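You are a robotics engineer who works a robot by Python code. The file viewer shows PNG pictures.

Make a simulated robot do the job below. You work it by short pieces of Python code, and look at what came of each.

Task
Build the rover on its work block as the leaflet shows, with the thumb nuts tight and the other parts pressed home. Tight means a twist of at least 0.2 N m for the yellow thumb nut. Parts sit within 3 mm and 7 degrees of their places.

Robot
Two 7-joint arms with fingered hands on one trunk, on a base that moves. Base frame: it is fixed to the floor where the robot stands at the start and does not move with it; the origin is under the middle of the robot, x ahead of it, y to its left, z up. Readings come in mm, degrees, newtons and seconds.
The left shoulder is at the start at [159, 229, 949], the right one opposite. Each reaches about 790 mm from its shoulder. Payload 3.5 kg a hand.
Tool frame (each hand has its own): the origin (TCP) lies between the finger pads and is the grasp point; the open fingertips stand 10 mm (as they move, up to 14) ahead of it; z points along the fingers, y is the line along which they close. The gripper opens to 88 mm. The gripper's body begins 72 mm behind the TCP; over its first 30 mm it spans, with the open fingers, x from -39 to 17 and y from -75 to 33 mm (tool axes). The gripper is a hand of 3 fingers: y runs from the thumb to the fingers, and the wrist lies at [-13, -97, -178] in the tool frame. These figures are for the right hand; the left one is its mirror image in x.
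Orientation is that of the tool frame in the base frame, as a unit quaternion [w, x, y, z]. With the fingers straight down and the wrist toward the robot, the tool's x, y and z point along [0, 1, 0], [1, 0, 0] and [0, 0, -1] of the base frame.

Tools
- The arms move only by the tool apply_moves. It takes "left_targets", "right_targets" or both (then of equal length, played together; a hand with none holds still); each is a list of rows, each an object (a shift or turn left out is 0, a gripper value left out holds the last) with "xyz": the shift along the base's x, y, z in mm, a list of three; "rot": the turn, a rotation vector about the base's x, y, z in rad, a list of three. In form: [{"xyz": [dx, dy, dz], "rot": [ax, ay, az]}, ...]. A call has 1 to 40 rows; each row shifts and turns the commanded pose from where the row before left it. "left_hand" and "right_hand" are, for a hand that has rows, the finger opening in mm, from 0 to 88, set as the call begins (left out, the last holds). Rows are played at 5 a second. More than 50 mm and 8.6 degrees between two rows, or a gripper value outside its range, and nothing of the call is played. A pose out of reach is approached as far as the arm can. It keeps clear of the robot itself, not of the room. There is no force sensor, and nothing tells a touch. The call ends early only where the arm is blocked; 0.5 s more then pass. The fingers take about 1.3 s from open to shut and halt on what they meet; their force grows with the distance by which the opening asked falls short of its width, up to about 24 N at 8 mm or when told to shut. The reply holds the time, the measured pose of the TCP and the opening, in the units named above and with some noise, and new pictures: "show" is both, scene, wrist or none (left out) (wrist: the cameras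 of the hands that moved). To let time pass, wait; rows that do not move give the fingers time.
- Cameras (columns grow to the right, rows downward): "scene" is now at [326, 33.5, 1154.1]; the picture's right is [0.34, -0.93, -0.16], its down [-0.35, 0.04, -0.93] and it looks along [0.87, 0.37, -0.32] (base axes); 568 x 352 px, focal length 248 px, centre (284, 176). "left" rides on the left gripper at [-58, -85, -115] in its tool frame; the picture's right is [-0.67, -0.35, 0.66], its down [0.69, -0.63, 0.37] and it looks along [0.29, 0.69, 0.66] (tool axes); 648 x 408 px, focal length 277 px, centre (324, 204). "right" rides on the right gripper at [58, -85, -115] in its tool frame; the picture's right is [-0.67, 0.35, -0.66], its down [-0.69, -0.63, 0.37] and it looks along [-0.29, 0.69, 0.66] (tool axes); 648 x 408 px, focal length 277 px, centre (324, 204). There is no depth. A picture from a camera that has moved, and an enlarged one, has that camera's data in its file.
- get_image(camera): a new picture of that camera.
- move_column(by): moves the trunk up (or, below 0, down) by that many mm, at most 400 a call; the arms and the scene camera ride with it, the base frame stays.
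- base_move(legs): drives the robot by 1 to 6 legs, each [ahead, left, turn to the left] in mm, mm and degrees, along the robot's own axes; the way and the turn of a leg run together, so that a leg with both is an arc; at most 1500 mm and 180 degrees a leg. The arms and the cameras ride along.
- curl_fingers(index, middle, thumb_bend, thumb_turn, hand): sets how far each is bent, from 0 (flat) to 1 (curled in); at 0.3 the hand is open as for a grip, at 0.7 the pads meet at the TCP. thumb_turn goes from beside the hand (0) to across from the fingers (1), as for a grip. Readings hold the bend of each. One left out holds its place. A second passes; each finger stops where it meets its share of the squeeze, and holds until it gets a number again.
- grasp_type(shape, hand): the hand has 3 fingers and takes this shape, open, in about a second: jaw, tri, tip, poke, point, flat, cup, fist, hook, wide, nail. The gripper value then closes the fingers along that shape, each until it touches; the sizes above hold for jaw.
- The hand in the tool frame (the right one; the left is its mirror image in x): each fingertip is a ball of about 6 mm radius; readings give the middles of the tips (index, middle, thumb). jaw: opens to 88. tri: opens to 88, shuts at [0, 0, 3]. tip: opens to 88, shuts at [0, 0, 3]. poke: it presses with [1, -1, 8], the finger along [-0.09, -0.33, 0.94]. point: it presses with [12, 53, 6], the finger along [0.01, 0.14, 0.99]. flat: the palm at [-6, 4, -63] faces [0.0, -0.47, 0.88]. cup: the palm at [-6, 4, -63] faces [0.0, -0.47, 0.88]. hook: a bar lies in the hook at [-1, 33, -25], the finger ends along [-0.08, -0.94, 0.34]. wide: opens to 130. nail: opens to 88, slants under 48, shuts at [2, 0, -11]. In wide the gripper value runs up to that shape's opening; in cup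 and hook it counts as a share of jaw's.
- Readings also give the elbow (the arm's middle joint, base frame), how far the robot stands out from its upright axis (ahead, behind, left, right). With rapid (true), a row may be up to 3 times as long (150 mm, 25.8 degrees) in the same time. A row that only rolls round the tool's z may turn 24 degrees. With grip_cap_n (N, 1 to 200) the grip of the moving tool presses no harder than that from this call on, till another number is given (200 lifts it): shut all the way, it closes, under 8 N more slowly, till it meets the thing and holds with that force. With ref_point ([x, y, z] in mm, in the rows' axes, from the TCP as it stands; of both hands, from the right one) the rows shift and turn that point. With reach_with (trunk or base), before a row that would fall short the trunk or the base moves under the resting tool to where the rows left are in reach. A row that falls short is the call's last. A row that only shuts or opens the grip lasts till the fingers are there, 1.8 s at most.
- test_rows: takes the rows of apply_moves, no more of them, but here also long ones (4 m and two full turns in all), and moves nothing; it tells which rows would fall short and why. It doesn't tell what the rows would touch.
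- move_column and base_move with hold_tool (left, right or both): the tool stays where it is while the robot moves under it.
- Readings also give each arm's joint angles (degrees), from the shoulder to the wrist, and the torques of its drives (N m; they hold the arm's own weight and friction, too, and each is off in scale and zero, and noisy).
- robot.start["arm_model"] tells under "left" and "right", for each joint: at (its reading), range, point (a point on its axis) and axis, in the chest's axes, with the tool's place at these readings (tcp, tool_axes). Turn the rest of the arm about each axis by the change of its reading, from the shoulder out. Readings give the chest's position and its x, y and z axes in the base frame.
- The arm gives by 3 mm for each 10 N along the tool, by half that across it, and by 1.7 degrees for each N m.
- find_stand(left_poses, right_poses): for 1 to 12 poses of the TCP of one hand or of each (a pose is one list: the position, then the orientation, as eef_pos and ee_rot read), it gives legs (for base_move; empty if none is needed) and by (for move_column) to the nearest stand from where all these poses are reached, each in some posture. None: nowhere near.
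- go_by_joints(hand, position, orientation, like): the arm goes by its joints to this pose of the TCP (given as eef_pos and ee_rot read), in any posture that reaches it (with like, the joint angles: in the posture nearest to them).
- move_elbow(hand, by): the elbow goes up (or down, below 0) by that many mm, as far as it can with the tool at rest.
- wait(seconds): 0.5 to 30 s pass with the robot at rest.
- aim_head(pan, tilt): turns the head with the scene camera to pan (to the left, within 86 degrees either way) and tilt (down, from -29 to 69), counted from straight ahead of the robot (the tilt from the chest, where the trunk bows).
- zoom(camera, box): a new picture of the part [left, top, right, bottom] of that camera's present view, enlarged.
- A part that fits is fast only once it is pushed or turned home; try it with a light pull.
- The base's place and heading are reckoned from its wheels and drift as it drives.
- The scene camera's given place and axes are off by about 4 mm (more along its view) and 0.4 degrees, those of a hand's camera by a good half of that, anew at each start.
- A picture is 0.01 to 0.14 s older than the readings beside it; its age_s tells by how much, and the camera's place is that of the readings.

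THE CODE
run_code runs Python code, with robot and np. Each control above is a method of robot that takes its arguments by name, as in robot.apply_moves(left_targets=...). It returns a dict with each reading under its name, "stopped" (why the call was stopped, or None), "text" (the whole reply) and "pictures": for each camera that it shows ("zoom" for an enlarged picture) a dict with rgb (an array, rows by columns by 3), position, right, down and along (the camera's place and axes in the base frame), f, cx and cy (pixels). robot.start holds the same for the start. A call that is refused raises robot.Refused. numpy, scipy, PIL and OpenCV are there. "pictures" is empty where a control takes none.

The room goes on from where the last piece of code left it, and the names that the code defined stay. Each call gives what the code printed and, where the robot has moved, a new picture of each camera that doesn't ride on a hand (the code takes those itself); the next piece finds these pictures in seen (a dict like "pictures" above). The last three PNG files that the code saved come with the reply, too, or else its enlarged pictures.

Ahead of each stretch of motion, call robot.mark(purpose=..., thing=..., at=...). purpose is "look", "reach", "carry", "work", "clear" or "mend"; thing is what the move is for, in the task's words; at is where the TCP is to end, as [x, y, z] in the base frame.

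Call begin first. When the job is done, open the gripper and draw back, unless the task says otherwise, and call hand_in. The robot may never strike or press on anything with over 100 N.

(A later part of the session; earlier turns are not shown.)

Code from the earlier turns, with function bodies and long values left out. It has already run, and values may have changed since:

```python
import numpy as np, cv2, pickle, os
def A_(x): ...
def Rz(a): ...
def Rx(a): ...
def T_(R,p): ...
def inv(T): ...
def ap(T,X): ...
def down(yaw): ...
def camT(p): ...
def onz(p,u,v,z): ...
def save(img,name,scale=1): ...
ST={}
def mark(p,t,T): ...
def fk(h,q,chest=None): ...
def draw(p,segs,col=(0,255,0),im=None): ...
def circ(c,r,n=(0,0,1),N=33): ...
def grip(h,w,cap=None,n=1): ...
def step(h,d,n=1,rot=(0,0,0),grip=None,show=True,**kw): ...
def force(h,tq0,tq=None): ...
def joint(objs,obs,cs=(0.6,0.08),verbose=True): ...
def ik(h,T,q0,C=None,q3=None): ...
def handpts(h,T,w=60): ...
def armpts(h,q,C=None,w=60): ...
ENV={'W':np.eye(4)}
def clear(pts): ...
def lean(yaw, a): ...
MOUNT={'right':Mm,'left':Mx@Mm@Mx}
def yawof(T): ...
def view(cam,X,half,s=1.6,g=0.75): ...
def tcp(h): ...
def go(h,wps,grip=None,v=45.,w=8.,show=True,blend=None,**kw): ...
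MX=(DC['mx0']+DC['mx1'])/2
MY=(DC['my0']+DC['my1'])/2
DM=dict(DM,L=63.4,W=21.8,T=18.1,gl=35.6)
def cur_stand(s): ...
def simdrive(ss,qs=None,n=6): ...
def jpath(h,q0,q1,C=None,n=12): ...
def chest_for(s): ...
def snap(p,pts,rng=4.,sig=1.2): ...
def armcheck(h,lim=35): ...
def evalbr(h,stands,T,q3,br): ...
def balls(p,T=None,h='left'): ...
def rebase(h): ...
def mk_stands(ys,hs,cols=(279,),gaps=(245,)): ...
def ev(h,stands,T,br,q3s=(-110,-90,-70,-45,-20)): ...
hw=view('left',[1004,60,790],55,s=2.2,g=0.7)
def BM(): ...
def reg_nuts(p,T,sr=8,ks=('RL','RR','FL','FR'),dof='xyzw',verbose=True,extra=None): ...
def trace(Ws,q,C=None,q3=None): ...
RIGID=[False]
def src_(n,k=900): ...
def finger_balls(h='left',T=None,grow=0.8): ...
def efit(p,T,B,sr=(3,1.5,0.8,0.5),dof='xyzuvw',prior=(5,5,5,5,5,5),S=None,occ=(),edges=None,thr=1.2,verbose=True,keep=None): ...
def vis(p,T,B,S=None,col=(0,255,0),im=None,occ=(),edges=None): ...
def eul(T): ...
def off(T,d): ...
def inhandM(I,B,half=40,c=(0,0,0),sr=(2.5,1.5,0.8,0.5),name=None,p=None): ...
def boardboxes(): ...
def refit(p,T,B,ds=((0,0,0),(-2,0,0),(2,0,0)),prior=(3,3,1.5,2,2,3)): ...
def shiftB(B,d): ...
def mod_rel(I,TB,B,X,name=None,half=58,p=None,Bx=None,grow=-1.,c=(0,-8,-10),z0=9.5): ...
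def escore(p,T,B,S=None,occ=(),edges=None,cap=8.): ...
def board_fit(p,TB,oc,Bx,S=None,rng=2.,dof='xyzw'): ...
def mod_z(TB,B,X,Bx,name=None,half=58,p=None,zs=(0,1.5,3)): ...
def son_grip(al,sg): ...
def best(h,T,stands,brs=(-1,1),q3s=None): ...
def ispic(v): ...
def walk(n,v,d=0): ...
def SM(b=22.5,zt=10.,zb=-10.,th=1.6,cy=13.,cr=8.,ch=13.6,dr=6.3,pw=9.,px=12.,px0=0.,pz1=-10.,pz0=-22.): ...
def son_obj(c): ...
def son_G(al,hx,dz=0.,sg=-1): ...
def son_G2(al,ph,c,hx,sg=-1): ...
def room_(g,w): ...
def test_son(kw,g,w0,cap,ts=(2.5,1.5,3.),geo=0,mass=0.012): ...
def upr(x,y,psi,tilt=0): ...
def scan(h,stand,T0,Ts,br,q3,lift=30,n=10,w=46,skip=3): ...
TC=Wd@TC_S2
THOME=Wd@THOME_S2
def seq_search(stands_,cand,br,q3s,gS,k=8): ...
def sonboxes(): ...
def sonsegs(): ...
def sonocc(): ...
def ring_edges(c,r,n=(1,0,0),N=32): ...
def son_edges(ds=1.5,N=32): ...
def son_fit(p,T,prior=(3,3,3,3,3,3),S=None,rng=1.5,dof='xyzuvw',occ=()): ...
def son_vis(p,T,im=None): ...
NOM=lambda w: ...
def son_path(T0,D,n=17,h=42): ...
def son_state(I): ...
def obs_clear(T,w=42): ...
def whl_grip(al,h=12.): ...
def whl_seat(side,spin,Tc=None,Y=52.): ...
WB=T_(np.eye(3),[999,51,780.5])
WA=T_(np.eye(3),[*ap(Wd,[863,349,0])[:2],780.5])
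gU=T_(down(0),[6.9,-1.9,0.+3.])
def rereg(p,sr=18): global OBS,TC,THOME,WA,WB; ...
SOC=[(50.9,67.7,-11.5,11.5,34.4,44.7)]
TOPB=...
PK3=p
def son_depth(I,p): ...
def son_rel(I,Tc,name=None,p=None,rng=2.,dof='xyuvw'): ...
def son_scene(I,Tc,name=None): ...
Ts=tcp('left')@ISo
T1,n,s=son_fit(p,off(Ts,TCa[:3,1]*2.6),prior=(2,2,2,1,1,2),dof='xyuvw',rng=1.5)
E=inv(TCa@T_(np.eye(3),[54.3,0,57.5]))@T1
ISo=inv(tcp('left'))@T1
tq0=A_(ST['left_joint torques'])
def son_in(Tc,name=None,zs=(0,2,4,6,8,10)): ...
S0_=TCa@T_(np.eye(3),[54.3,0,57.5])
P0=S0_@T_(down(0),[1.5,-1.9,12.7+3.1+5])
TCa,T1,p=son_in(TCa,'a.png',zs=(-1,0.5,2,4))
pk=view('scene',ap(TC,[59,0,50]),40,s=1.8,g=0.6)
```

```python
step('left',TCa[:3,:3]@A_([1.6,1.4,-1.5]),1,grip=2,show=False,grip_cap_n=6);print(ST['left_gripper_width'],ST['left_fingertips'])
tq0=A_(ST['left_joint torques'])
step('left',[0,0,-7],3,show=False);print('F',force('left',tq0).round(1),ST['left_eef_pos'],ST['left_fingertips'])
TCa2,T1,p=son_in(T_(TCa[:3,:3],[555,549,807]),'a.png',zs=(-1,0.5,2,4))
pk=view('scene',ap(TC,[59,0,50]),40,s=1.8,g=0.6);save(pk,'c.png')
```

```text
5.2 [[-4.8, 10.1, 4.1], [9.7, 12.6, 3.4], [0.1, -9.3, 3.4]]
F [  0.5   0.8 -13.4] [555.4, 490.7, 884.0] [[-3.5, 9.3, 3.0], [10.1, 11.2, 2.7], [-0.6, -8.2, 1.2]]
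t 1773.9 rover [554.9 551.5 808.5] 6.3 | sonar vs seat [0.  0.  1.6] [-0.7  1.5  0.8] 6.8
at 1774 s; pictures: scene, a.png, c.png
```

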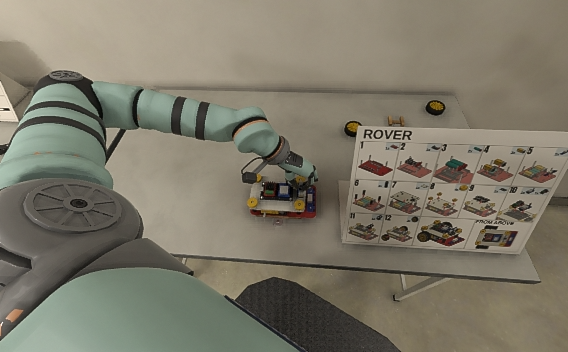

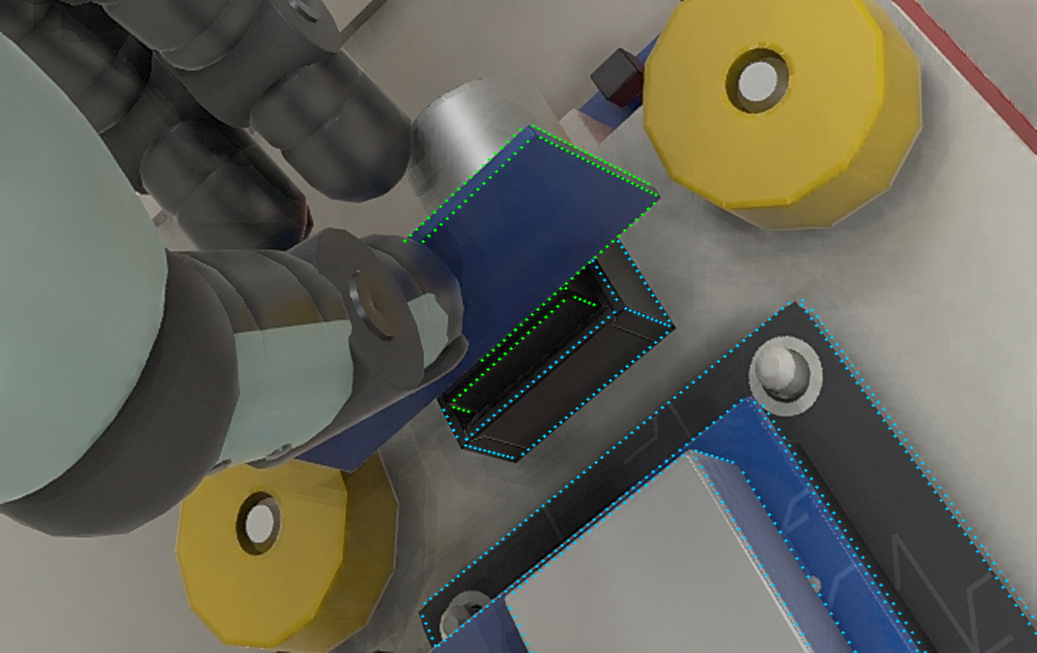

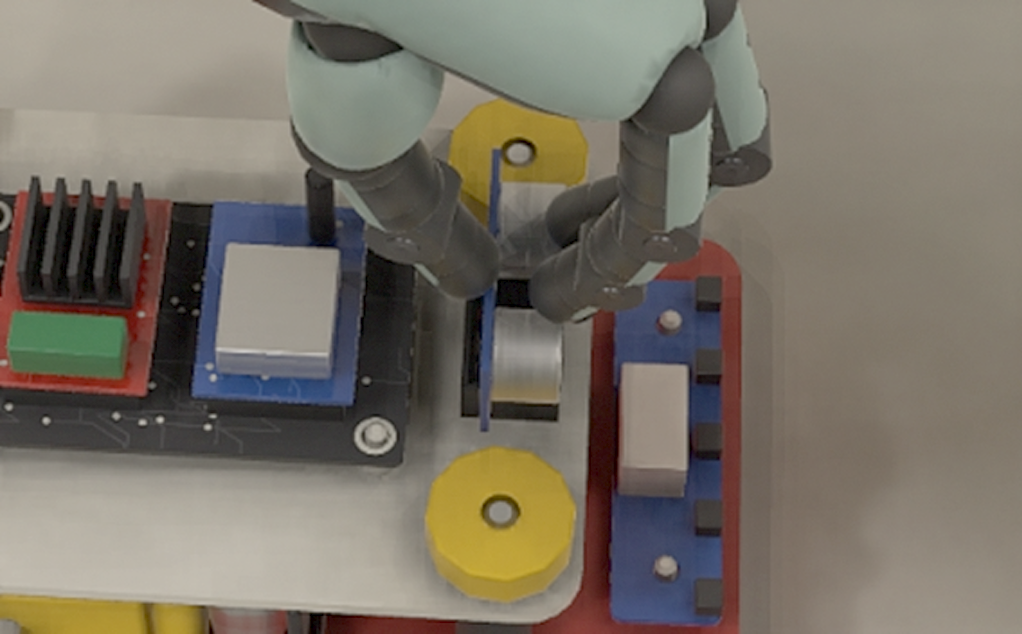

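```python
def son_h(pk):
    """height of the sonar in a head picture, against the rover"""
    S=finger_balls();E=T_(np.eye(3),[54.3,0,59]);Tsc,_=reg_nuts(pk,TC,4,ks=('FR',),dof='xy',verbose=False);Tsc,nk=efit(pk,Tsc,TOPB,sr=(1.5,0.8,0.5),dof='xy',occ=[(Tsc@E,sonocc())],S=S,verbose=False)
    Ts2,n=efit(pk,Tsc@E,sonocc(),sr=(1.5,1.,0.5),edges=son_edges(0.8),dof='xzw',S=S,occ=[(Tsc,SOC)],verbose=False);D=inv(Tsc@T_(np.eye(3),[54.3,0,57.5]))@Ts2;print('head camera: sonar vs seat',D[:3,3].round(2),eul(D),n,'rover',Tsc[:2,3].round(1))
son_h(pk)
step('left',[0,0,-4.5],2,show=False);print('F',force('left',tq0).round(1),ST['left_eef_pos'],ST['left_fingertips'])
pk=view('scene',ap(TC,[59,0,50]),40,s=1.8,g=0.6);save(pk,'b.png');son_h(pk)
step('left',[0,0,15],3,show=False)
pk=view('scene',ap(TC,[59,0,50]),40,s=1.8,g=0.6);save(pk,'c.png');son_h(pk)
TCa2,T1,p=son_in(TCa2,'a.png',zs=(-1,0.5,2,4))
```

```text
head camera: sonar vs seat [0.23 0.   1.15] [0.  0.  0.3] 218 rover [553.4 550.3]
F [ -1.3   1.4 -22.1] [556.1, 489.2, 882.8] [[-3.8, 9.0, 2.0], [9.6, 11.3, 1.5], [-0.7, -9.7, 2.0]]
head camera: sonar vs seat [0.32 0.   1.18] [0.  0.  0.2] 229 rover [553.4 550.3]
head camera: sonar vs seat [ 0.33 -0.   -1.9 ] [0.  0.  0.1] 162 rover [553.8 551.3]
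t 1775.6 rover [555.  552.9 809.5] 6.5 | sonar vs seat [0.   0.   1.72] [-0.8  1.4  0. ] 6.4
at 1776 s; pictures: scene, b.png, c.png, a.png
```

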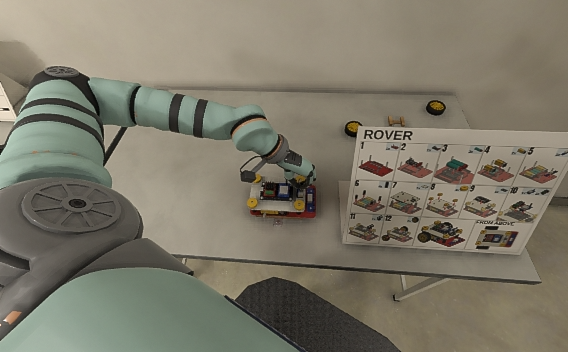

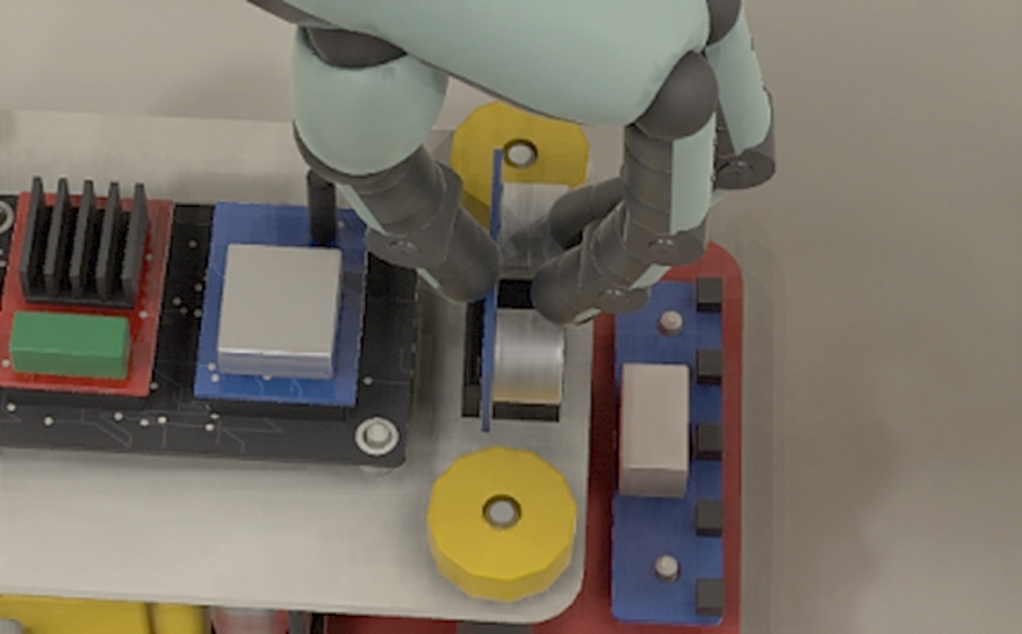

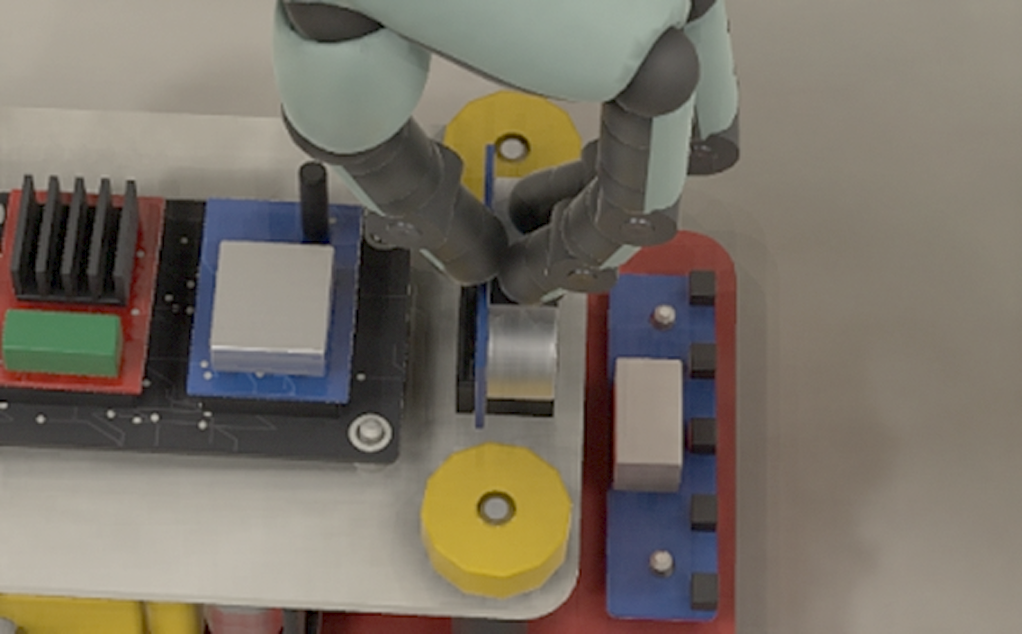

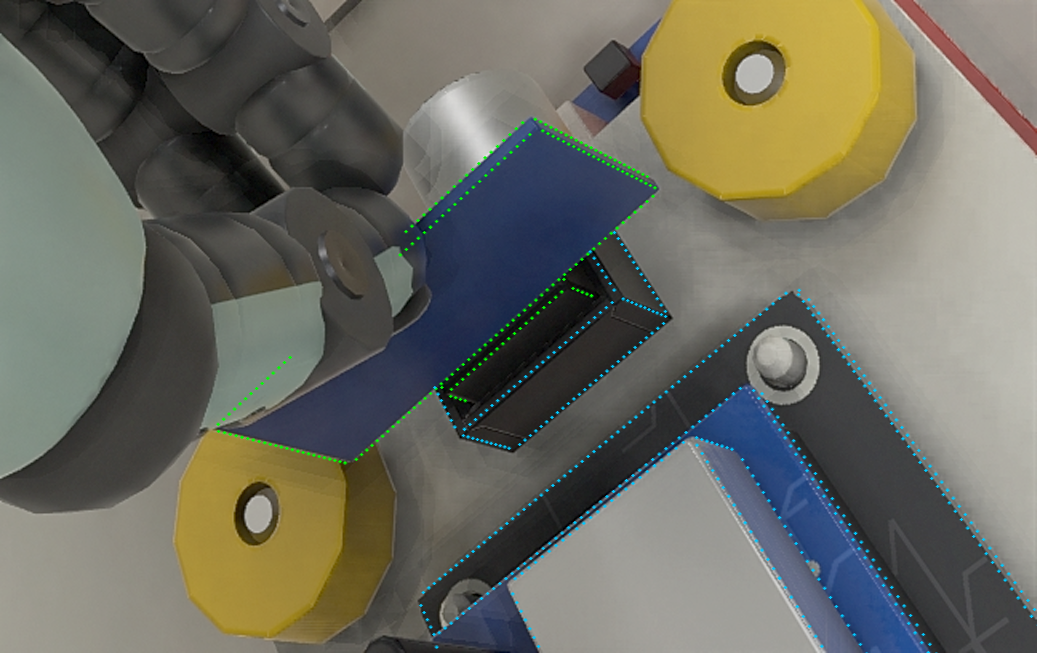

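```python
print('tips',ap(inv(T1)@tcp('left'),A_(ST['left_fingertips'])).round(1).tolist())
G=T1@T_(np.eye(3),[0,0,0]);G=T_(Rz(yawof(TCa2)),T1[:3,3])@gU@T_(np.eye(3),[0,0,-1.5])
mark('work','sonar',G)
step('left',TCa2[:3,:3]@A_([4,0,1.5]),1,grip=26,show=False,grip_cap_n=200)
go('left',[off(G,[0,0,14]),G],v=9)
p=view('left',ap(TCa2,[54.3,0,50]),54,s=1.6,g=0.7);T1,n,s=son_fit(p,T1,prior=(2,2,2,1,1,1),dof='xyzw',rng=2.5,occ=[(TCa2,SOC)])
print('tips',ap(inv(T1)@tcp('left'),A_(ST['left_fingertips'])).round(1).tolist());save(draw(p,balls(p),(255,255,0),son_vis(p,T1)),'a.png')
pk=view('scene',ap(TC,[59,0,50]),40,s=1.8,g=0.6);save(pk,'c.png')
```

```text
tips [[12.7, -5.7, 16.7], [14.6, 6.8, 16.7], [3.4, -2.4, 17.3]]
left at [557.5 491.7 873.3] e [0.7 1.9 0.2] [ 0.1  0.  -0.1] w 25.7 q [  49.   74.  -69.  122. -118.   40.  164.] elb [ 502.  855. 1156.] t 1777.4
tips [[22.3, -7.0, 3.1], [22.4, 8.6, 3.2], [-15.2, -1.9, 3.2]]
at 1777 s; pictures: scene, a.png, c.png
```

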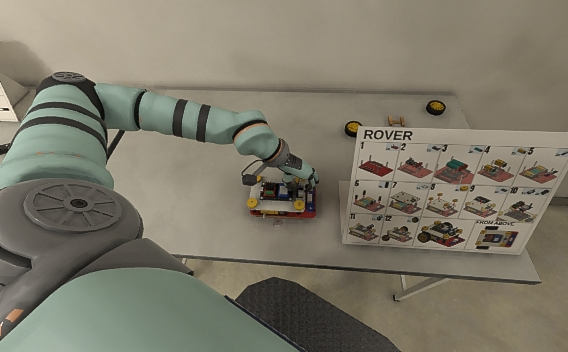

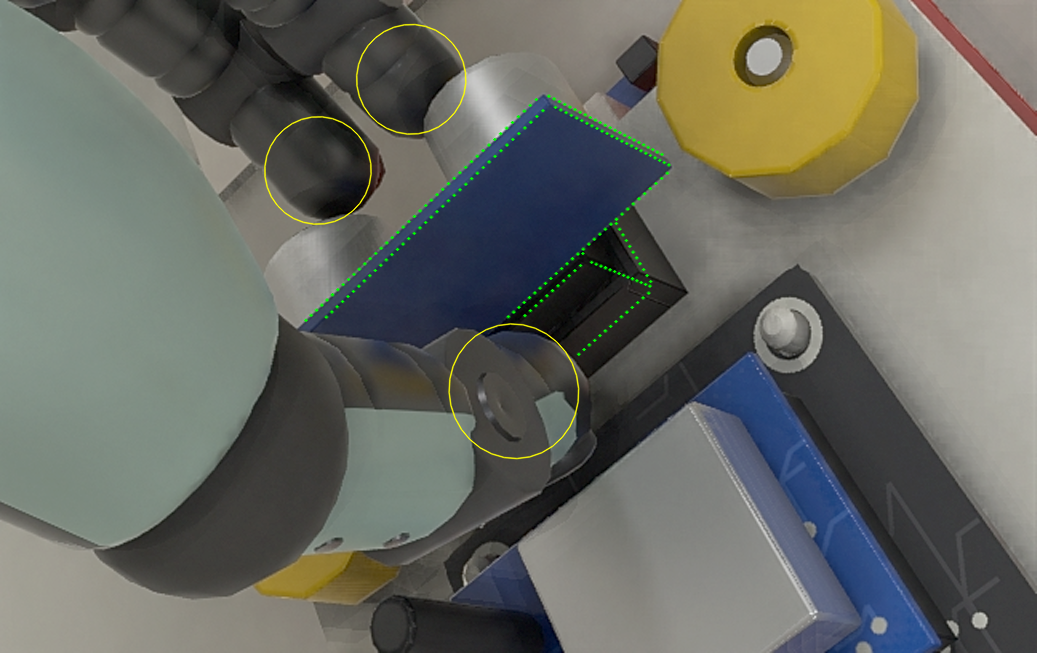

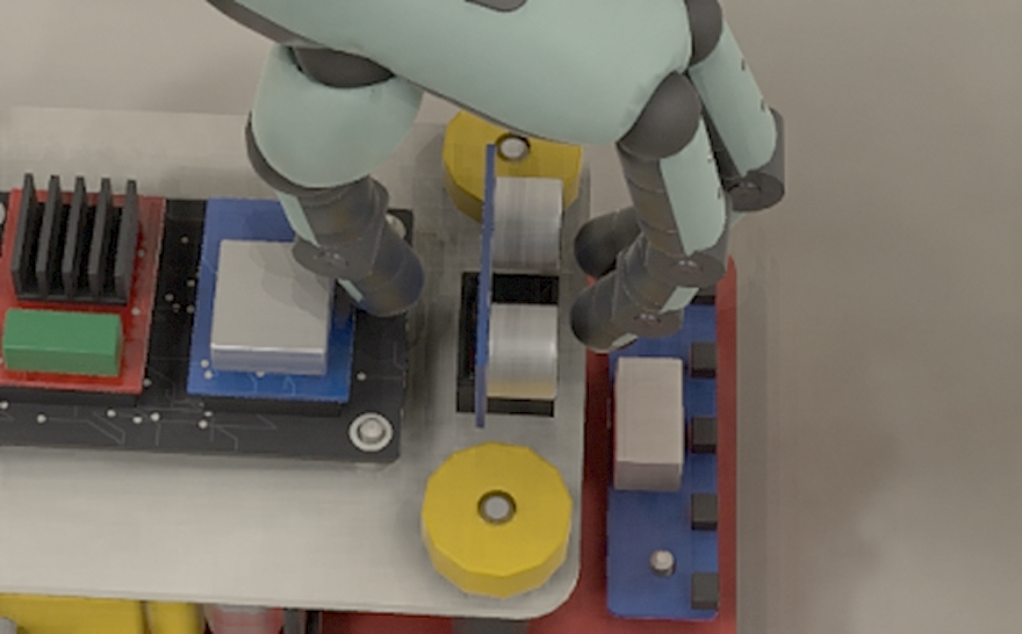

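```python
step('left',TCa2[:3,:3]@A_([4.0,-0.8,-2.5]),2,show=False)
grip('left',0,5);tq0=A_(ST['left_joint torques'])
pk0=view('scene',ap(TC,[59,0,50]),40,s=1.8,g=0.6);save(pk0,'b.png');z0=ST['left_eef_pos']
step('left',[0,0,4.5],3,show=False);print('F',force('left',tq0).round(1),z0,ST['left_eef_pos'],ST['left_fingertips'])
pk=view('scene',ap(TC,[59,0,50]),40,s=1.8,g=0.6);save(pk,'c.png')
Tb,T1,p=son_in(TCa2,'a.png',zs=(0,2,4,6))
```

```text
width 8.8 tips [[-5.2, 11.8, 3.3], [8.5, 9.6, 3.4], [0.6, -11.6, 3.1]] pos [555.0, 488.3, 870.9] None
F [-0.2 -0.8  5.3] [555.0, 488.3, 870.9] [556.2, 489.2, 876.3] [[-5.1, 10.0, 3.7], [8.5, 9.6, 3.4], [0.6, -11.6, 3.1]]
t 1780.5 rover [555.1 550.7 812.8] 6.1 | sonar vs seat [0.  0.  1.5] [-1.4 -0.2 -0.5] 6.8
at 1781 s; pictures: scene, b.png, c.png, a.png
```

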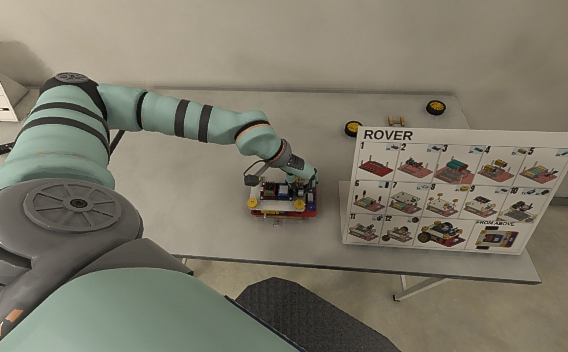

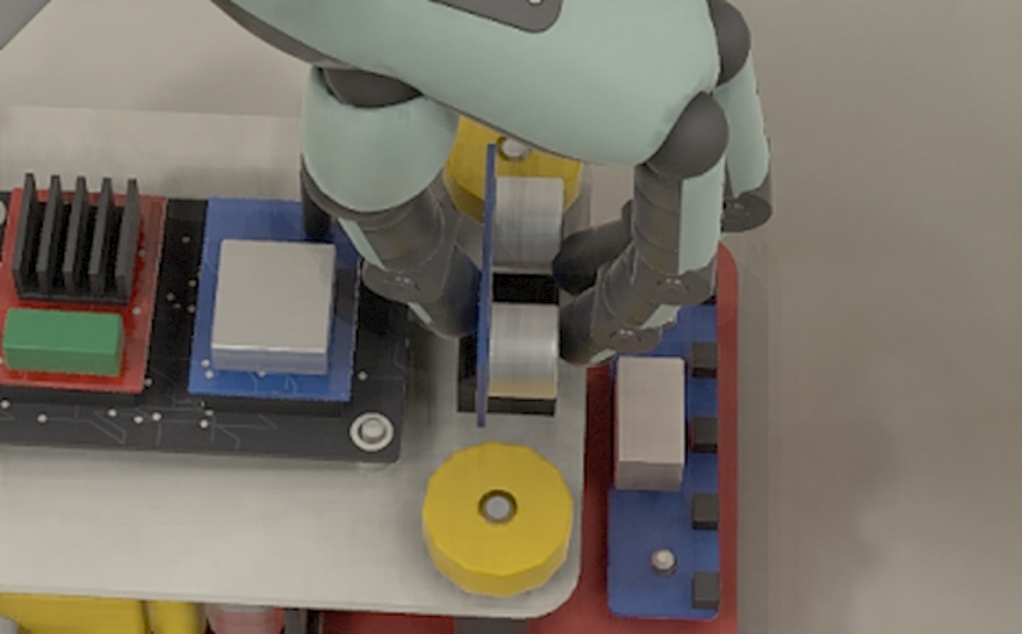

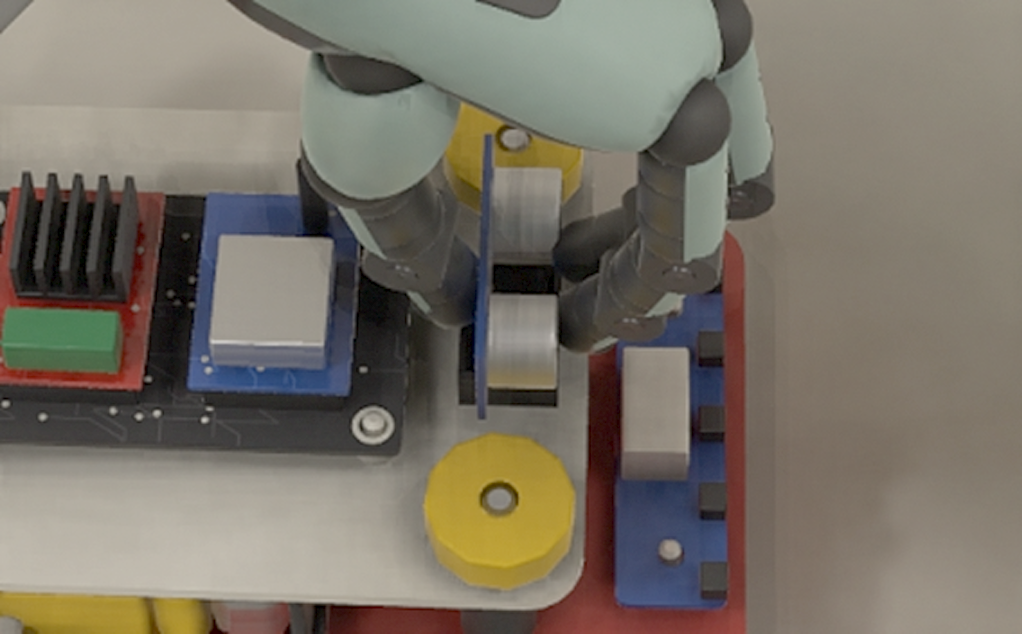

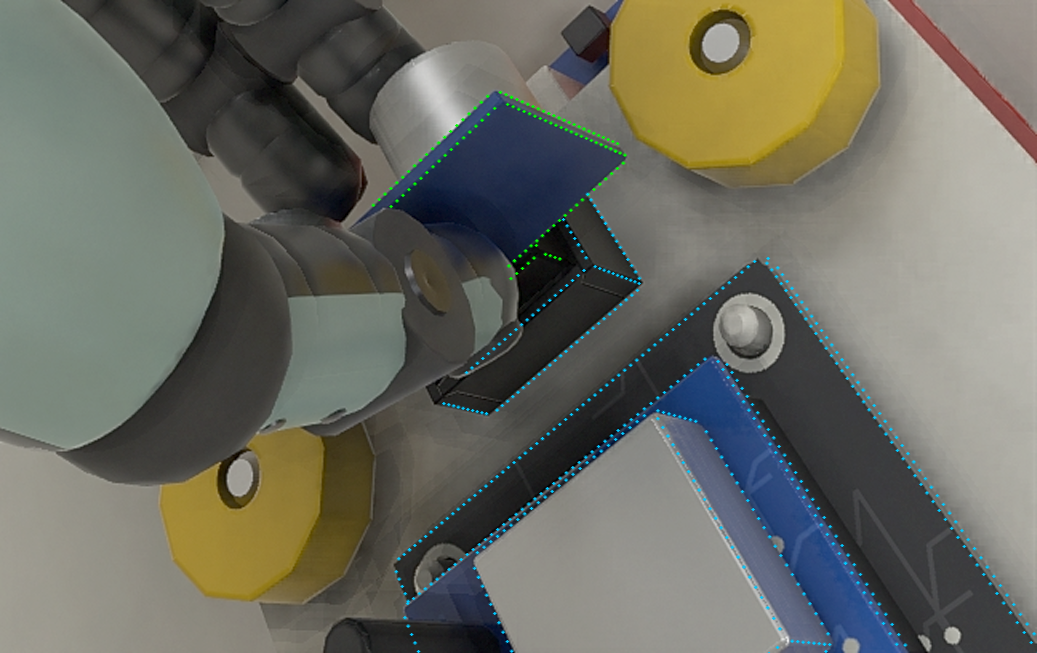

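```python
step('left',[0,0,-4.8],3,show=False)
T=tcp('left');mark('clear','sonar',off(T,[25,30,75]))
step('left',[0,0,0],1,grip=24,show=False,grip_cap_n=200)
go('left',[(off(T,[0,0,24]),12),off(T,[25,45,75])],v=35);RIGID[0]=False;armcheck('left',20)
ps=view('scene',ap(TC,[5,0,35]),120,g=0.85);save(ps,'a.png');Tn,_=reg_nuts(ps,TC,6);PS4=ps
print('vs home',(inv(THOME)@Tn)[:3,3].round(1),round(yawof(Tn)-yawof(THOME),1))
pw=view('scene',ap(TC,[-29,-52,11]),36,s=1.8,g=0.7);save(pw,'b.png');PW1=pw
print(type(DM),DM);src_('motor',900);src_('mot_seat',500)
```

```text
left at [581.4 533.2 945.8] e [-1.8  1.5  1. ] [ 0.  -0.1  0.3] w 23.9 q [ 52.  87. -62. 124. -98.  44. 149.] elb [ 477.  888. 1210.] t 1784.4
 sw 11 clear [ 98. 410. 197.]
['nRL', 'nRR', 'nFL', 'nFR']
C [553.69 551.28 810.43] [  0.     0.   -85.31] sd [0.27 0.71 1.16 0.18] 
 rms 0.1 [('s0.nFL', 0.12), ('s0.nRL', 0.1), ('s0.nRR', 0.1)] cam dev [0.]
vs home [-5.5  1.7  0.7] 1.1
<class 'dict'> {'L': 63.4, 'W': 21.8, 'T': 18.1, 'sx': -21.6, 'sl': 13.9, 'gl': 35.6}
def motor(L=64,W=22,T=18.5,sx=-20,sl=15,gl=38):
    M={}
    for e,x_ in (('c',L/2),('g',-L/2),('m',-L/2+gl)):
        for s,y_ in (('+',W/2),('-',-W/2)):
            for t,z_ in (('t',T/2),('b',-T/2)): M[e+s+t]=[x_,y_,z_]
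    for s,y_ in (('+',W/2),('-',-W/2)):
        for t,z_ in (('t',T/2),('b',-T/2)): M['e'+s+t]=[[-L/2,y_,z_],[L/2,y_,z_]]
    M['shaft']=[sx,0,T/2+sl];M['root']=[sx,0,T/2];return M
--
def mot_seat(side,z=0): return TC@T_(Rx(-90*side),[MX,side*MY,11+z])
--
at 1784 s; pictures: scene, a.png, b.png
```

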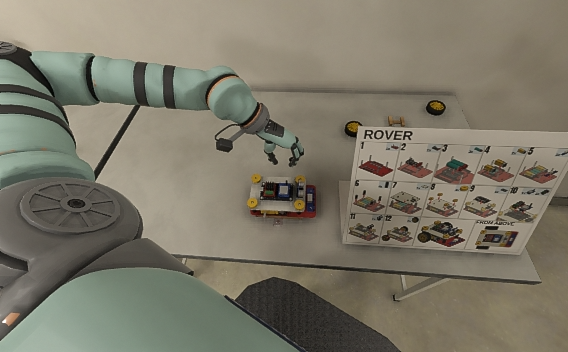

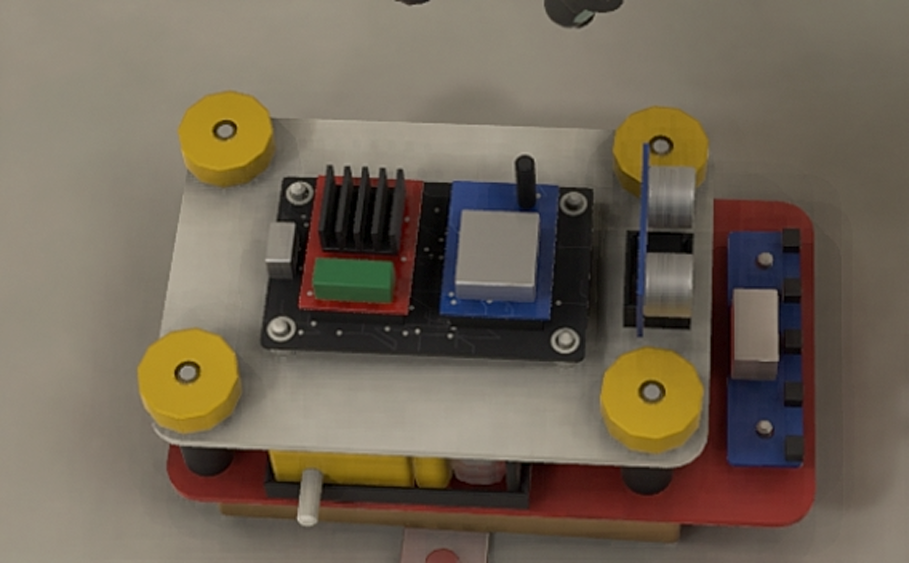

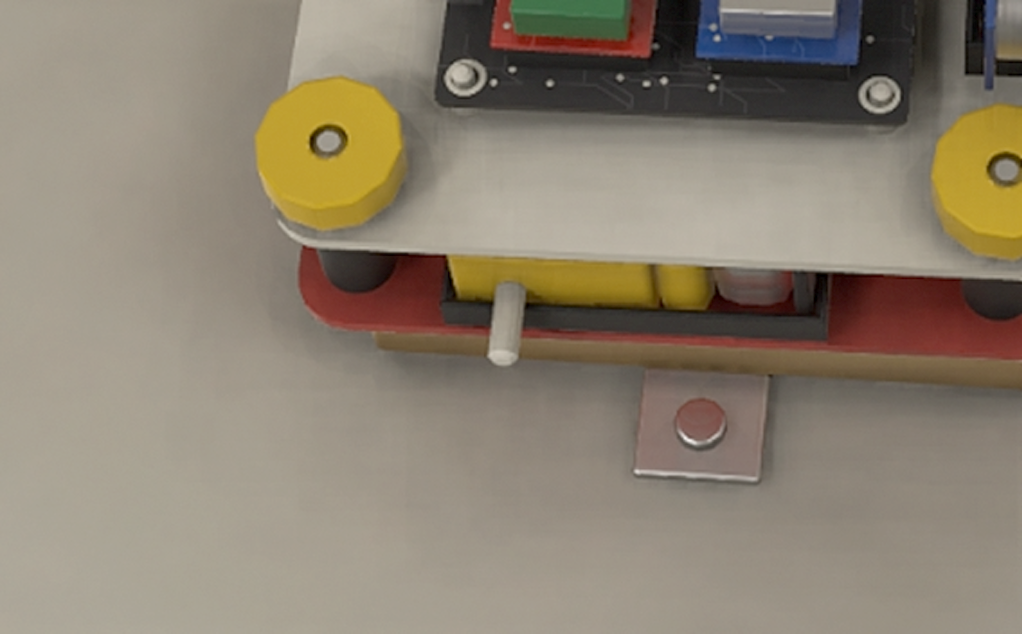

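```python
TC=T_(Rz(yawof(Tn)),[Tn[0,3],Tn[1,3],TC[2,3]])
def WM(H=24.,ri=24.,ro=29.5,R=31.,c=2.5,rh=6.,hh=22.):
    f=lambda r,z:A_(circ([0,0,z],r,N=64))
    return {'i':f(ri,H),'o':f(ro,H),'b':f(R,c),'t':f(R,H-c),'cyl':('cyl',A_([0,0,0.]),A_([0,0,H]),R),'hub':f(rh,hh),'b0':f(ro,0)}
o1={'i':[(437,410),(465,305),(560,183),(700,82),(830,35),(940,25),(1060,45),(1130,105),(1148,180),(1110,310),(1000,433),(850,522),(640,571),(500,532)],
    'o':[(420,570),(520,620),(620,629),(760,605),(1240,150),(1220,60)],'b':[(700,793),(850,778),(1000,715),(1150,615),(1260,490),(1312,370),(560,760)],'cyl':[(400,590),(1290,200)],'t':[(357,470),(1255,90)],
    'hub':[(690,335),(720,275),(770,245),(820,238),(860,258),(868,290),(840,340),(790,371),(740,378),(700,362)]}
o1={k:(snap(hw,v,7,2) if k not in('o',) else v) for k,v in o1.items()}
U=joint({'W':dict(T=T_(np.eye(3),[1004,62,780.5]),m=WM,dof='xy',dims=dict(H=24.,ri=24.,ro=29.5,R=31.,c=2.5,rh=6.,hh=22.),dsig=4.)},[(dict(hw,px=2.5),{'W':o1})],cs=(.01,.01))
Tw,DW=U['W'];M_=WM(**DW);save(draw(hw,[ap(Tw,M_[k]) for k in ('i','o','b','t','hub')]),'a.png')
print(MX,MY,'shaft tip',ap(inv(TC),onz(PW1,503,353,TC[2,3]+11)).round(1),'root',ap(inv(TC),onz(PW1,510,293,TC[2,3]+11)).round(1))
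print('chassis edge',ap(inv(TC),onz(PW1,420,333,TC[2,3])).round(1),'deck edge',ap(inv(TC),onz(PW1,600,254,TC[2,3]+34.4)).round(1),'wall',ap(inv(TC),onz(PW1,600,331,TC[2,3])).round(1))
```

```text
W [1000.73   53.86  780.5 ] [0. 0. 0.] sd [0.55 0.31] {'H': 22.04, 'ri': 22.86, 'ro': 28.1, 'R': 29.87, 'c': 2.94, 'rh': 5.91, 'hh': 20.28}
 rms 0.57 [('l0.o', 0.81), ('l0.i', 0.74), ('l0.hub', 0.69)] cam dev [0.]
-7.447445133113257 37.32380566502608 shaft tip [-29.5 -58.9  11. ] root [-29.5 -47.2  11. ]
chassis edge [-46.8 -50.8   0. ] deck edge [-11.  -50.1  34.4] wall [-14.  -48.8   0. ]
at 1784 s; pictures: a.png
```

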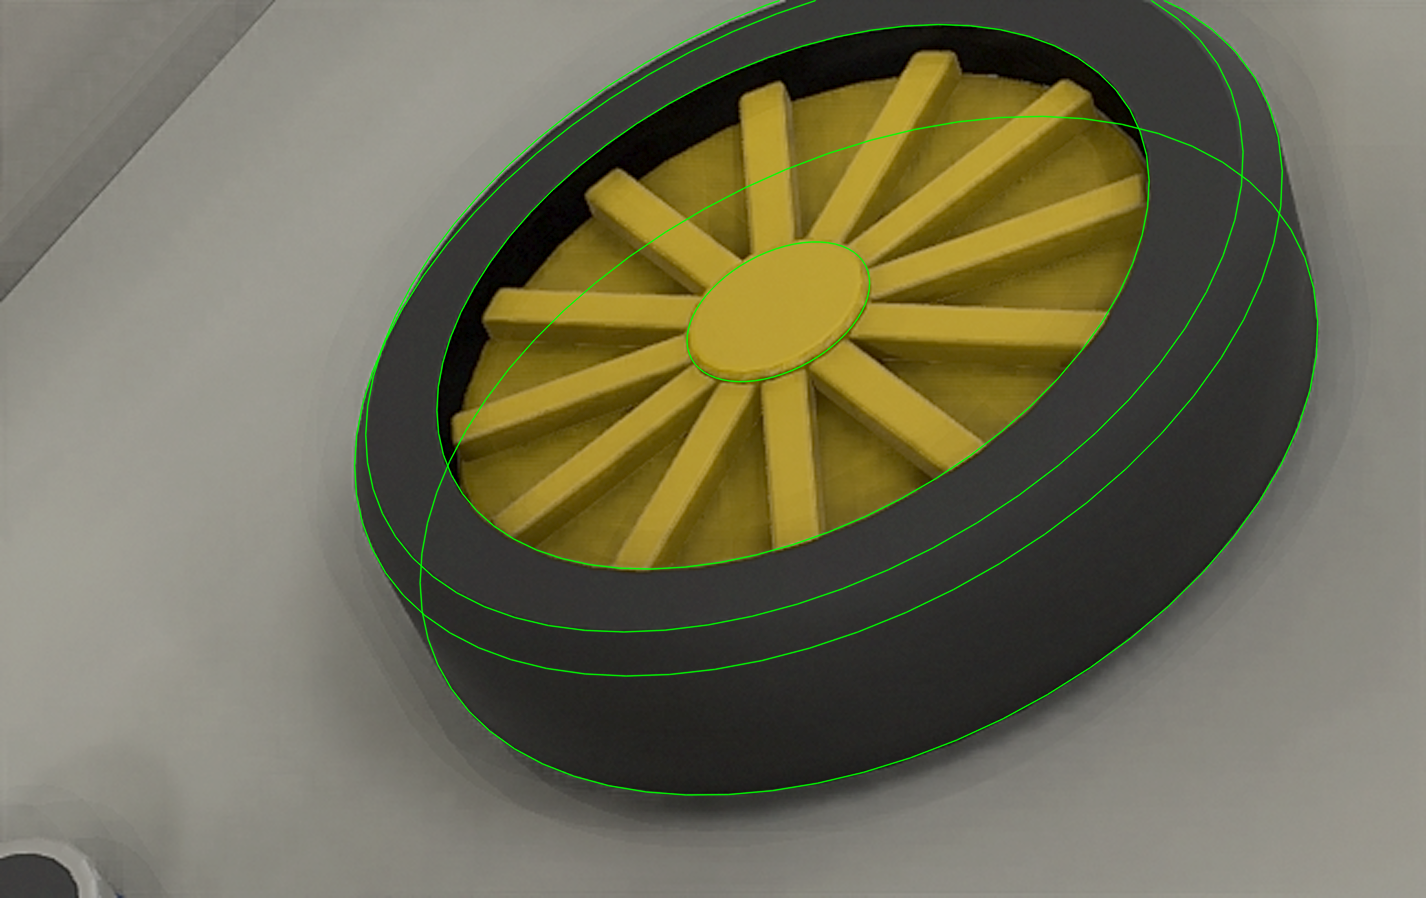

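```python
def whl_grip(al,h=11.9,dx=0.):
    R=lean(0,al);return T_(R,A_([0,dx,h])-R@A_([1.2,0,3.]))
def whl_seat(side,spin,Tc=None,Y=51.5):
    Tc=T_(Rz(yawof(TC)),TC[:3,3]) if Tc is None else Tc
    R=np.c_[[1,0,0],[0,0,-side],[0,side,0]];return Tc@T_(R@Rz(spin),[-29.2,side*Y,11])
def poke_pose(h,side,pit=25,roll=0,yw=0,Y=72.,Tc=None):
    Tc=T_(Rz(yawof(TC)),TC[:3,3]) if Tc is None else Tc
    z=A_([0,-side,0.]);y=A_([0,0,-1.]);R=Rz(yw)@np.c_[np.cross(y,z),y,z]@Rz(roll)@Rx(-pit)
    return Tc@T_(R,A_([-29.2,side*Y,11])-R@A_([1 if h=='right' else -1,-1,8]))
print(poke_pose('right',-1)[:3,:3].round(2),ap(poke_pose('right',-1),[-13,-97,-178]).round(0))
ys=[330,400,470,540,610];hs=[-60,-50,-40,-30,-20];stands=mk_stands(ys,hs,cols=(238,),gaps=(255,))
def row(items):
    print(' |'.join('%-14s'%k for k,*_ in items).rjust(6+15*len(items)))
    r=[ev(h,stands,T,br,(-100,-75,-50,-25))[0].reshape(len(ys),-1) for k,h,T,br in items]
    for i,y in enumerate(ys): print('%4d:'%y,' |'.join(' '.join('%2d'%v if v>0 else ' .' for v in x[i]) for x in r))
row([('near +38 s15','left',whl_seat(-1,15)@whl_grip(38),1),('near -38 s180','left',whl_seat(-1,180)@whl_grip(-38),1),('near -38 s160','left',whl_seat(-1,160)@whl_grip(-38),1),('far -38 s0','left',whl_seat(1,0)@whl_grip(-38),1),('A -38 y-100','left',WA@T_(Rz(-100),[0,0,0])@whl_grip(-38),1)])
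row([('R poke -','right',poke_pose('right',-1),-1),('R poke +','right',poke_pose('right',-1),1),('R poke45 -','right',poke_pose('right',-1,roll=-40),-1),('L poke far +','left',poke_pose('left',1),1),('L far r-50 +','left',poke_pose('left',1,roll=-50),1),('L far r50 +','left',poke_pose('left',1,roll=50),1)])
print(ST['right_joint angles'])
```

```text
[[ 0.08 -0.42  0.9 ]
 [-1.   -0.03  0.07]
 [ 0.   -0.91 -0.42]] [351. 578. 986.]
   near +38 s15   |near -38 s180  |near -38 s160  |far -38 s0     |A -38 y-100   
 330: 22 28 23 21 21 | 6 10 10 12 15 | . 12 20 22 25 |55 58 55 49 35 |57 66 68 57 37
 400: 23 19 16 16 16 |10 12 14 17 12 | . 14 23 17 10 |55 61 64 56 43 |63 68 63 48 11
 470: 16 14 13 13 14 |14 17 11  2  . | . 12 12  5  . |54 63 68 59 44 |59 57 53 30  .
 540: 12 12 12 13 15 | 2 10  1  .  . | .  0  5  .  . |59 67 68 57 39 |47 54 34  .  .
 610: 12 10 10 12 14 | .  8  .  .  . | .  .  2  .  . |63 68 64 51 25 |47 33  .  .  .
  R poke -       |R poke +       |R poke45 -     |L poke far +   |L far r-50 +   |L far r50 +   
 330:  .  .  .  .  . | .  .  .  .  . | .  .  .  .  . |13  .  .  .  4 |30 27 21 12  0 |50 53 52 47 34
 400:  .  .  .  .  . | .  .  .  .  . | .  .  .  .  . | .  5  5  3  . |33 29 22 12  . |57 58 48 47 45
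 470:  .  .  .  1  8 | .  .  .  .  6 | .  .  .  .  . |11 14 13 10  4 |34 29 21  7  . |54 49 46 38 36
 540:  .  2  8 15 22 | .  .  6 13 19 | .  .  .  .  1 |21 21 19 14  6 |34 27 15  3  . |54 47 37 30 28
 610:  6 13 20 27 35 | 4  7  7  8 12 | .  .  2  8 15 |27 26 23 15  3 |30 20  0  .  . |47 38 28 23 23
[59.4, 69.1, -29.7, 131.7, 62.4, -87.2, 87.0]
at 1784 s; pictures: none, as the robot has not moved
```

```python
for col,gap in ((300,255),(238,300),(279,290)):
    print('col',col,'gap',gap);stands=mk_stands(ys,hs,cols=(col,),gaps=(gap,))
    row([('near +38 s15','left',whl_seat(-1,15)@whl_grip(38),1),('near +38 s30','left',whl_seat(-1,30)@whl_grip(38),1),('far -38 s0','left',whl_seat(1,0)@whl_grip(-38),1),('A -38 y-100','left',WA@T_(Rz(-100),[0,0,0])@whl_grip(-38),1),('R poke -','right',poke_pose('right',-1),-1),('R poke r+35','right',poke_pose('right',-1,roll=35),-1)])
for s_ in ((150,470,-30,238),(150,540,-30,279)):
    for q3 in (-100,-75,-50,-25,0):
        m,dl,q,X=evalbr('right',[s_],inv(ENV['W'])@poke_pose('right',-1),q3,-1);m2,dl2,q2,X2=evalbr('left',[s_],inv(ENV['W'])@whl_seat(-1,15)@whl_grip(38),q3,1);print(s_,'R',int(m[0]),int(dl[0]),q[0].round().astype(int),'L near',int(m2[0]),int(dl2[0]),q2[0].round().astype(int))
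```

```text
col 300 gap 255
  near +38 s15   |near +38 s30   |far -38 s0     |A -38 y-100    |R poke -       |R poke r+35   
 330: 27 40 37 34 35 |28 35 45 45 45 |34 35 28  .  . |65 59 47 25  . | .  .  .  .  . | .  .  .  .  .
 400: 33 32 30 30 31 |34 40 40 39 40 |51 49 42 25  . |63 54 39  .  . | .  .  .  .  . | .  .  .  5 11
 470: 29 28 27 28 29 |40 37 36 36 38 |59 55 46 29  . |57 44  9  .  . | .  .  .  0  7 | .  5 11 17 24
 540: 27 26 27 28 31 |35 35 35 37 40 |62 56 46 24  . |45 19  .  .  . | .  2  7 13 20 | 7 14 22 29 36
 610: 25 24 22 24 26 |35 36 37 40 44 |62 54 40  .  . |10  .  .  .  . | 5 12 19 26 33 |15 23 32 40 43
col 238 gap 300
  near +38 s15   |near +38 s30   |far -38 s0     |A -38 y-100    |R poke -       |R poke r+35   
 330: 26 28 25 23 25 |27 35 34 33 33 |36 38 33  .  . |61 61 51 31  . | .  .  .  .  . | .  .  .  .  .
 400: 23 20 18 18 20 |33 29 27 27 28 |52 51 45 32  . |65 57 43  .  . | .  .  .  .  . | .  .  .  4 12
 470: 17 14 15 16 17 |25 23 23 24 26 |60 58 50 36  . |60 49 26  .  . | .  .  .  .  7 | .  1  9 17 25
 540: 13 13 13 16 19 |21 21 22 24 26 |64 60 50 33  . |49 30  .  .  . | .  .  5 13 21 | 3 11 20 29 38
 610: 13 13 15 19 22 |20 21 23 26 30 |64 58 45 16  . |28  .  .  .  . | 0  8 17 25 34 |11 21 31 40 38
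col 279 gap 290
  near +38 s15   |near +38 s30   |far -38 s0     |A -38 y-100    |R poke -       |R poke r+35   
 330: 28 36 33 32 33 |29 37 43 42 42 |18 18  .  .  . |58 51 36  .  . | .  .  .  .  . | .  .  .  .  .
 400: 31 28 27 27 29 |35 38 36 36 38 |43 40 29  .  . |56 46 23  .  . | .  .  .  .  . | .  .  .  2 10
 470: 25 23 24 25 27 |34 32 32 33 36 |52 47 36  .  . |49 33  .  .  . | .  .  .  .  6 | .  0  8 15 23
 540: 22 23 23 25 28 |31 30 31 34 37 |56 49 35  .  . |34  .  .  .  . | .  .  4 12 19 | 2 10 19 27 36
 610: 22 22 25 26 28 |30 31 34 37 41 |55 46 26  .  . | .  .  .  .  . | 0  8 16 24 32 |10 19 29 38 46
(150, 470, -30, 238) R 1 159 [  76  -21 -100   78   63  -89  -59] L near 12 160 [  20   72 -100  132   82   88 -141]
(150, 470, -30, 238) R 0 159 [  22  -24  -75   78   21 -104  -98] L near 12 160 [  -1   72  -75  132   86   71 -139]
(150, 470, -30, 238) R -99 367 [0 0 0 0 0 0 0] L near 12 160 [ -21   64  -50  131   90   52 -138]
(150, 470, -30, 238) R -99 367 [0 0 0 0 0 0 0] L near 13 160 [ -39   44  -25  130   99   21 -142]
(150, 470, -30, 238) R -99 367 [0 0 0 0 0 0 0] L near 14 160 [ -48    1    0  130 -111   31   42]
(150, 540, -30, 279) R 14 159 [  62   -9 -100   84   51  -86  -67] L near 23 160 [  26   56 -100  121   92   89 -145]
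(150, 540, -30, 279) R 12 159 [  26  -10  -75   84   26  -96 -100] L near 23 160 [   5   55  -75  121   95   68 -147]
(150, 540, -30, 279) R -8 159 [ -19  -31  -50   83  -17  -75 -152] L near 21 160 [ -16   45  -50  120   99   44 -150]
(150, 540, -30, 279) R -99 372 [0 0 0 0 0 0 0] L near -4 160 [-34  21 -25 119 131  11 177]
(150, 540, -30, 279) R -99 372 [0 0 0 0 0 0 0] L near 4 160 [ -42  -18    0  118 -121   40   28]
at 1784 s; pictures: none, as the robot has not moved
```

```python
Wi=inv(ENV['W'])
for s_ in ((188,165,-84,238),(190,110,-84,238)):
  for yw in (0,20,40,60,80,100):
    T=WB@T_(Rz(yw),[0,0,0])@whl_grip(38);o=[]
    for br in (1,-1):
        b=max([evalbr('left',[s_],Wi@T,q3,br)[:3] for q3 in (-110,-95,-80)],key=lambda a:min(a[0][0],a[1][0]-20))
        o.append('m%d leaf%d %s'%(b[0][0],b[1][0],b[2][0].round().astype(int).tolist()))
    P=handpts('left',T,72);wall=min((1088-0.1*ap(Wi,a)[1])-ap(Wi,a)[0]-r for a,r in P)
    print(s_[1],yw,'wall',int(wall),'obs',obs_clear(T,72)[0] if False else '',' | '.join(o).replace(', ',','))
for br in (1,-1):
    for q3 in (-90,-70,-50):
        m2,dl2,q2,X2=evalbr('left',[(150,500,-35,270)],Wi@whl_seat(-1,22)@whl_grip(38),q3,br);print('near',br,int(m2[0]),int(dl2[0]),q2[0].round().astype(int))
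        m2,dl2,q2,X2=evalbr('left',[(150,500,-35,270)],Wi@whl_seat(1,0)@whl_grip(-38),q3,br);print('   far',br,int(m2[0]),int(dl2[0]),q2[0].round().astype(int),end=' ')
        m2,dl2,q2,X2=evalbr('left',[(150,500,-35,270)],Wi@WA@T_(Rz(-85),[0,0,0])@whl_grip(-38),q3,br);print('A',int(m2[0]),int(dl2[0]),q2[0].round().astype(int))
```

```text
165 0 wall 12 obs  m49 leaf59 [12,86,-95,52,94,36,87] | m49 leaf59 [12,86,-95,52,-67,-36,-75]
165 20 wall 22 obs  m19 leaf78 [28,90,-110,66,144,32,57] | m52 leaf76 [18,90,-95,66,-18,-30,-115]
165 40 wall 33 obs  m-6 leaf76 [14,90,-80,71,-171,40,11] | m35 leaf82 [35,90,-110,71,27,-37,-136]
165 60 wall 44 obs  m21 leaf77 [41,86,-110,67,-143,48,5] | m22 leaf77 [41,86,-110,67,62,-48,-150]
165 80 wall 57 obs  m37 leaf55 [44,79,-110,54,-121,61,-9] | m15 leaf55 [44,79,-110,54,92,-61,-156]
165 100 wall 67 obs  m-99 leaf2 [0,0,0,0,0,0,0] | m-99 leaf2 [0,0,0,0,0,0,0]
110 0 wall 12 obs  m48 leaf57 [-4,85,-80,51,87,40,89] | m48 leaf57 [-4,85,-80,51,-73,-40,-71]
110 20 wall 22 obs  m30 leaf78 [20,91,-110,67,133,37,68] | m55 leaf78 [0,91,-80,67,-28,-32,-107]
110 40 wall 33 obs  m-11 leaf85 [28,92,-110,73,176,36,39] | m42 leaf85 [17,93,-95,74,16,-37,-129]
110 60 wall 44 obs  m14 leaf83 [35,90,-110,72,-150,44,15] | m30 leaf83 [35,90,-110,72,53,-44,-142]
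110 80 wall 57 obs  m37 leaf71 [39,85,-110,62,-124,56,-1] | m20 leaf71 [39,85,-110,62,86,-56,-151]
110 100 wall 67 obs  m37 leaf33 [40,75,-110,40,-103,71,-17] | m13 leaf33 [40,75,-110,40,116,-71,-158]
near 1 23 164 [   9   64  -90  121   76   87 -133]
   far 1 51 205 [ 46  61 -90  54 -39  90  82] A 9 63 [ 62  19 -90  11 -31  12  71]
near 1 23 164 [  -8   62  -70  121   77   71 -129]
   far 1 51 205 [ 38  60 -70  54 -56  93  88] A 8 62 [ 61  19 -70  11 -58  14  78]
near 1 23 164 [ -23   55  -50  120   76   53 -125]
   far 1 51 205 [ 30  56 -50  53 -74  99  91] A 8 62 [ 59  18 -50  11 -82  16  81]
near -1 23 164 [  9  64 -90 121 -53 -87  98]
   far -1 -2 205 [  46   61  -90   54 -166  -90  -45] A 10 64 [  62   20  -90   13  153  -12 -101]
near -1 23 164 [ -8  62 -70 121 -64 -71  90]
   far -1 -15 205 [ 38  60 -70  54 180 -93 -37] A 11 65 [ 60  20 -70  13 123 -13 -90]
near -1 23 164 [-23  55 -50 120 -76 -53  83]
   far -1 -2 205 [ 30  56 -50  53 167 -99 -28] A 11 66 [ 58  19 -50  13 100 -16 -85]
at 1784 s; pictures: none, as the robot has not moved
```

```python
SF=cur_stand((188,160,-84));C0=chest_for(SF);gW=whl_grip(38)
G=WB@T_(Rz(10),[0,0,0])@gW
qp,e=ik('left',G,[15,88,-98,60,115,34,72],C0,-98);print(qp.round(0),e,A_(clear(armpts('left',qp,C0,72)[0])).round(0))
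Ttr=T_(Rz(-12)@G[:3,:3],[905,40,935]);qt=trace([G@T_(np.eye(3),[0,0,-35]),Ttr],qp,C0,-98)[-1];print(qt.round(0),A_(clear(armpts('left',qt,C0,72)[0])).round(0),'here',fk('left',qt)[0][:3,3].round(0))
ql=A_(ST['left_joint angles']);o=jpath('left',ql,qt);print(o[:,3:].round(0).astype(int).tolist())
simdrive([(135,300,-54),SF],{'left':qt})
```

```text
[ 16.  89. -98.  63. 121.  33.  68.] 0.013941943117863778 [74. 24. 29.]
[ 22. 121. -98. 104. 116.  38.  53.] [134. 114. 168.] here [ 588. 1040.  935.]
jpath leaf/wall/table [113. 363. 144.] tcp [[576.0, 536.0, 949.0], [510.0, 586.0, 936.0], [548.0, 640.0, 945.0], [618.0, 795.0, 926.0], [588.0, 1040.0, 935.0]] max tilt 59.0 min z 921.0
[[576, 536, 949, 0], [544, 558, 935, 13], [521, 573, 932, 26], [510, 586, 936, 37], [512, 598, 941, 46], [526, 614, 945, 53], [548, 640, 945, 57], [575, 678, 941, 59], [600, 730, 933, 58], [618, 795, 926, 54], [624, 872, 921, 49], [614, 955, 924, 44], [588, 1040, 935, 38]]
left leaf/wall/table [115. 107. 168.] tcp path [[588.0, 1040.0], [743.0, 810.0], [829.0, 547.0], [900.0, 298.0], [905.0, 40.0]] z 935.0
right leaf/wall/table [173. 504. 415.] tcp path [[536.0, 103.0], [433.0, -75.0], [285.0, -217.0], [179.0, -302.0], [55.0, -357.0]] z 1200.0
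gaps [266, 261, 259, 259, 262, 267, 274, 264, 255, 248, 243, 240, 239]
at 1784 s; pictures: none, as the robot has not moved
```

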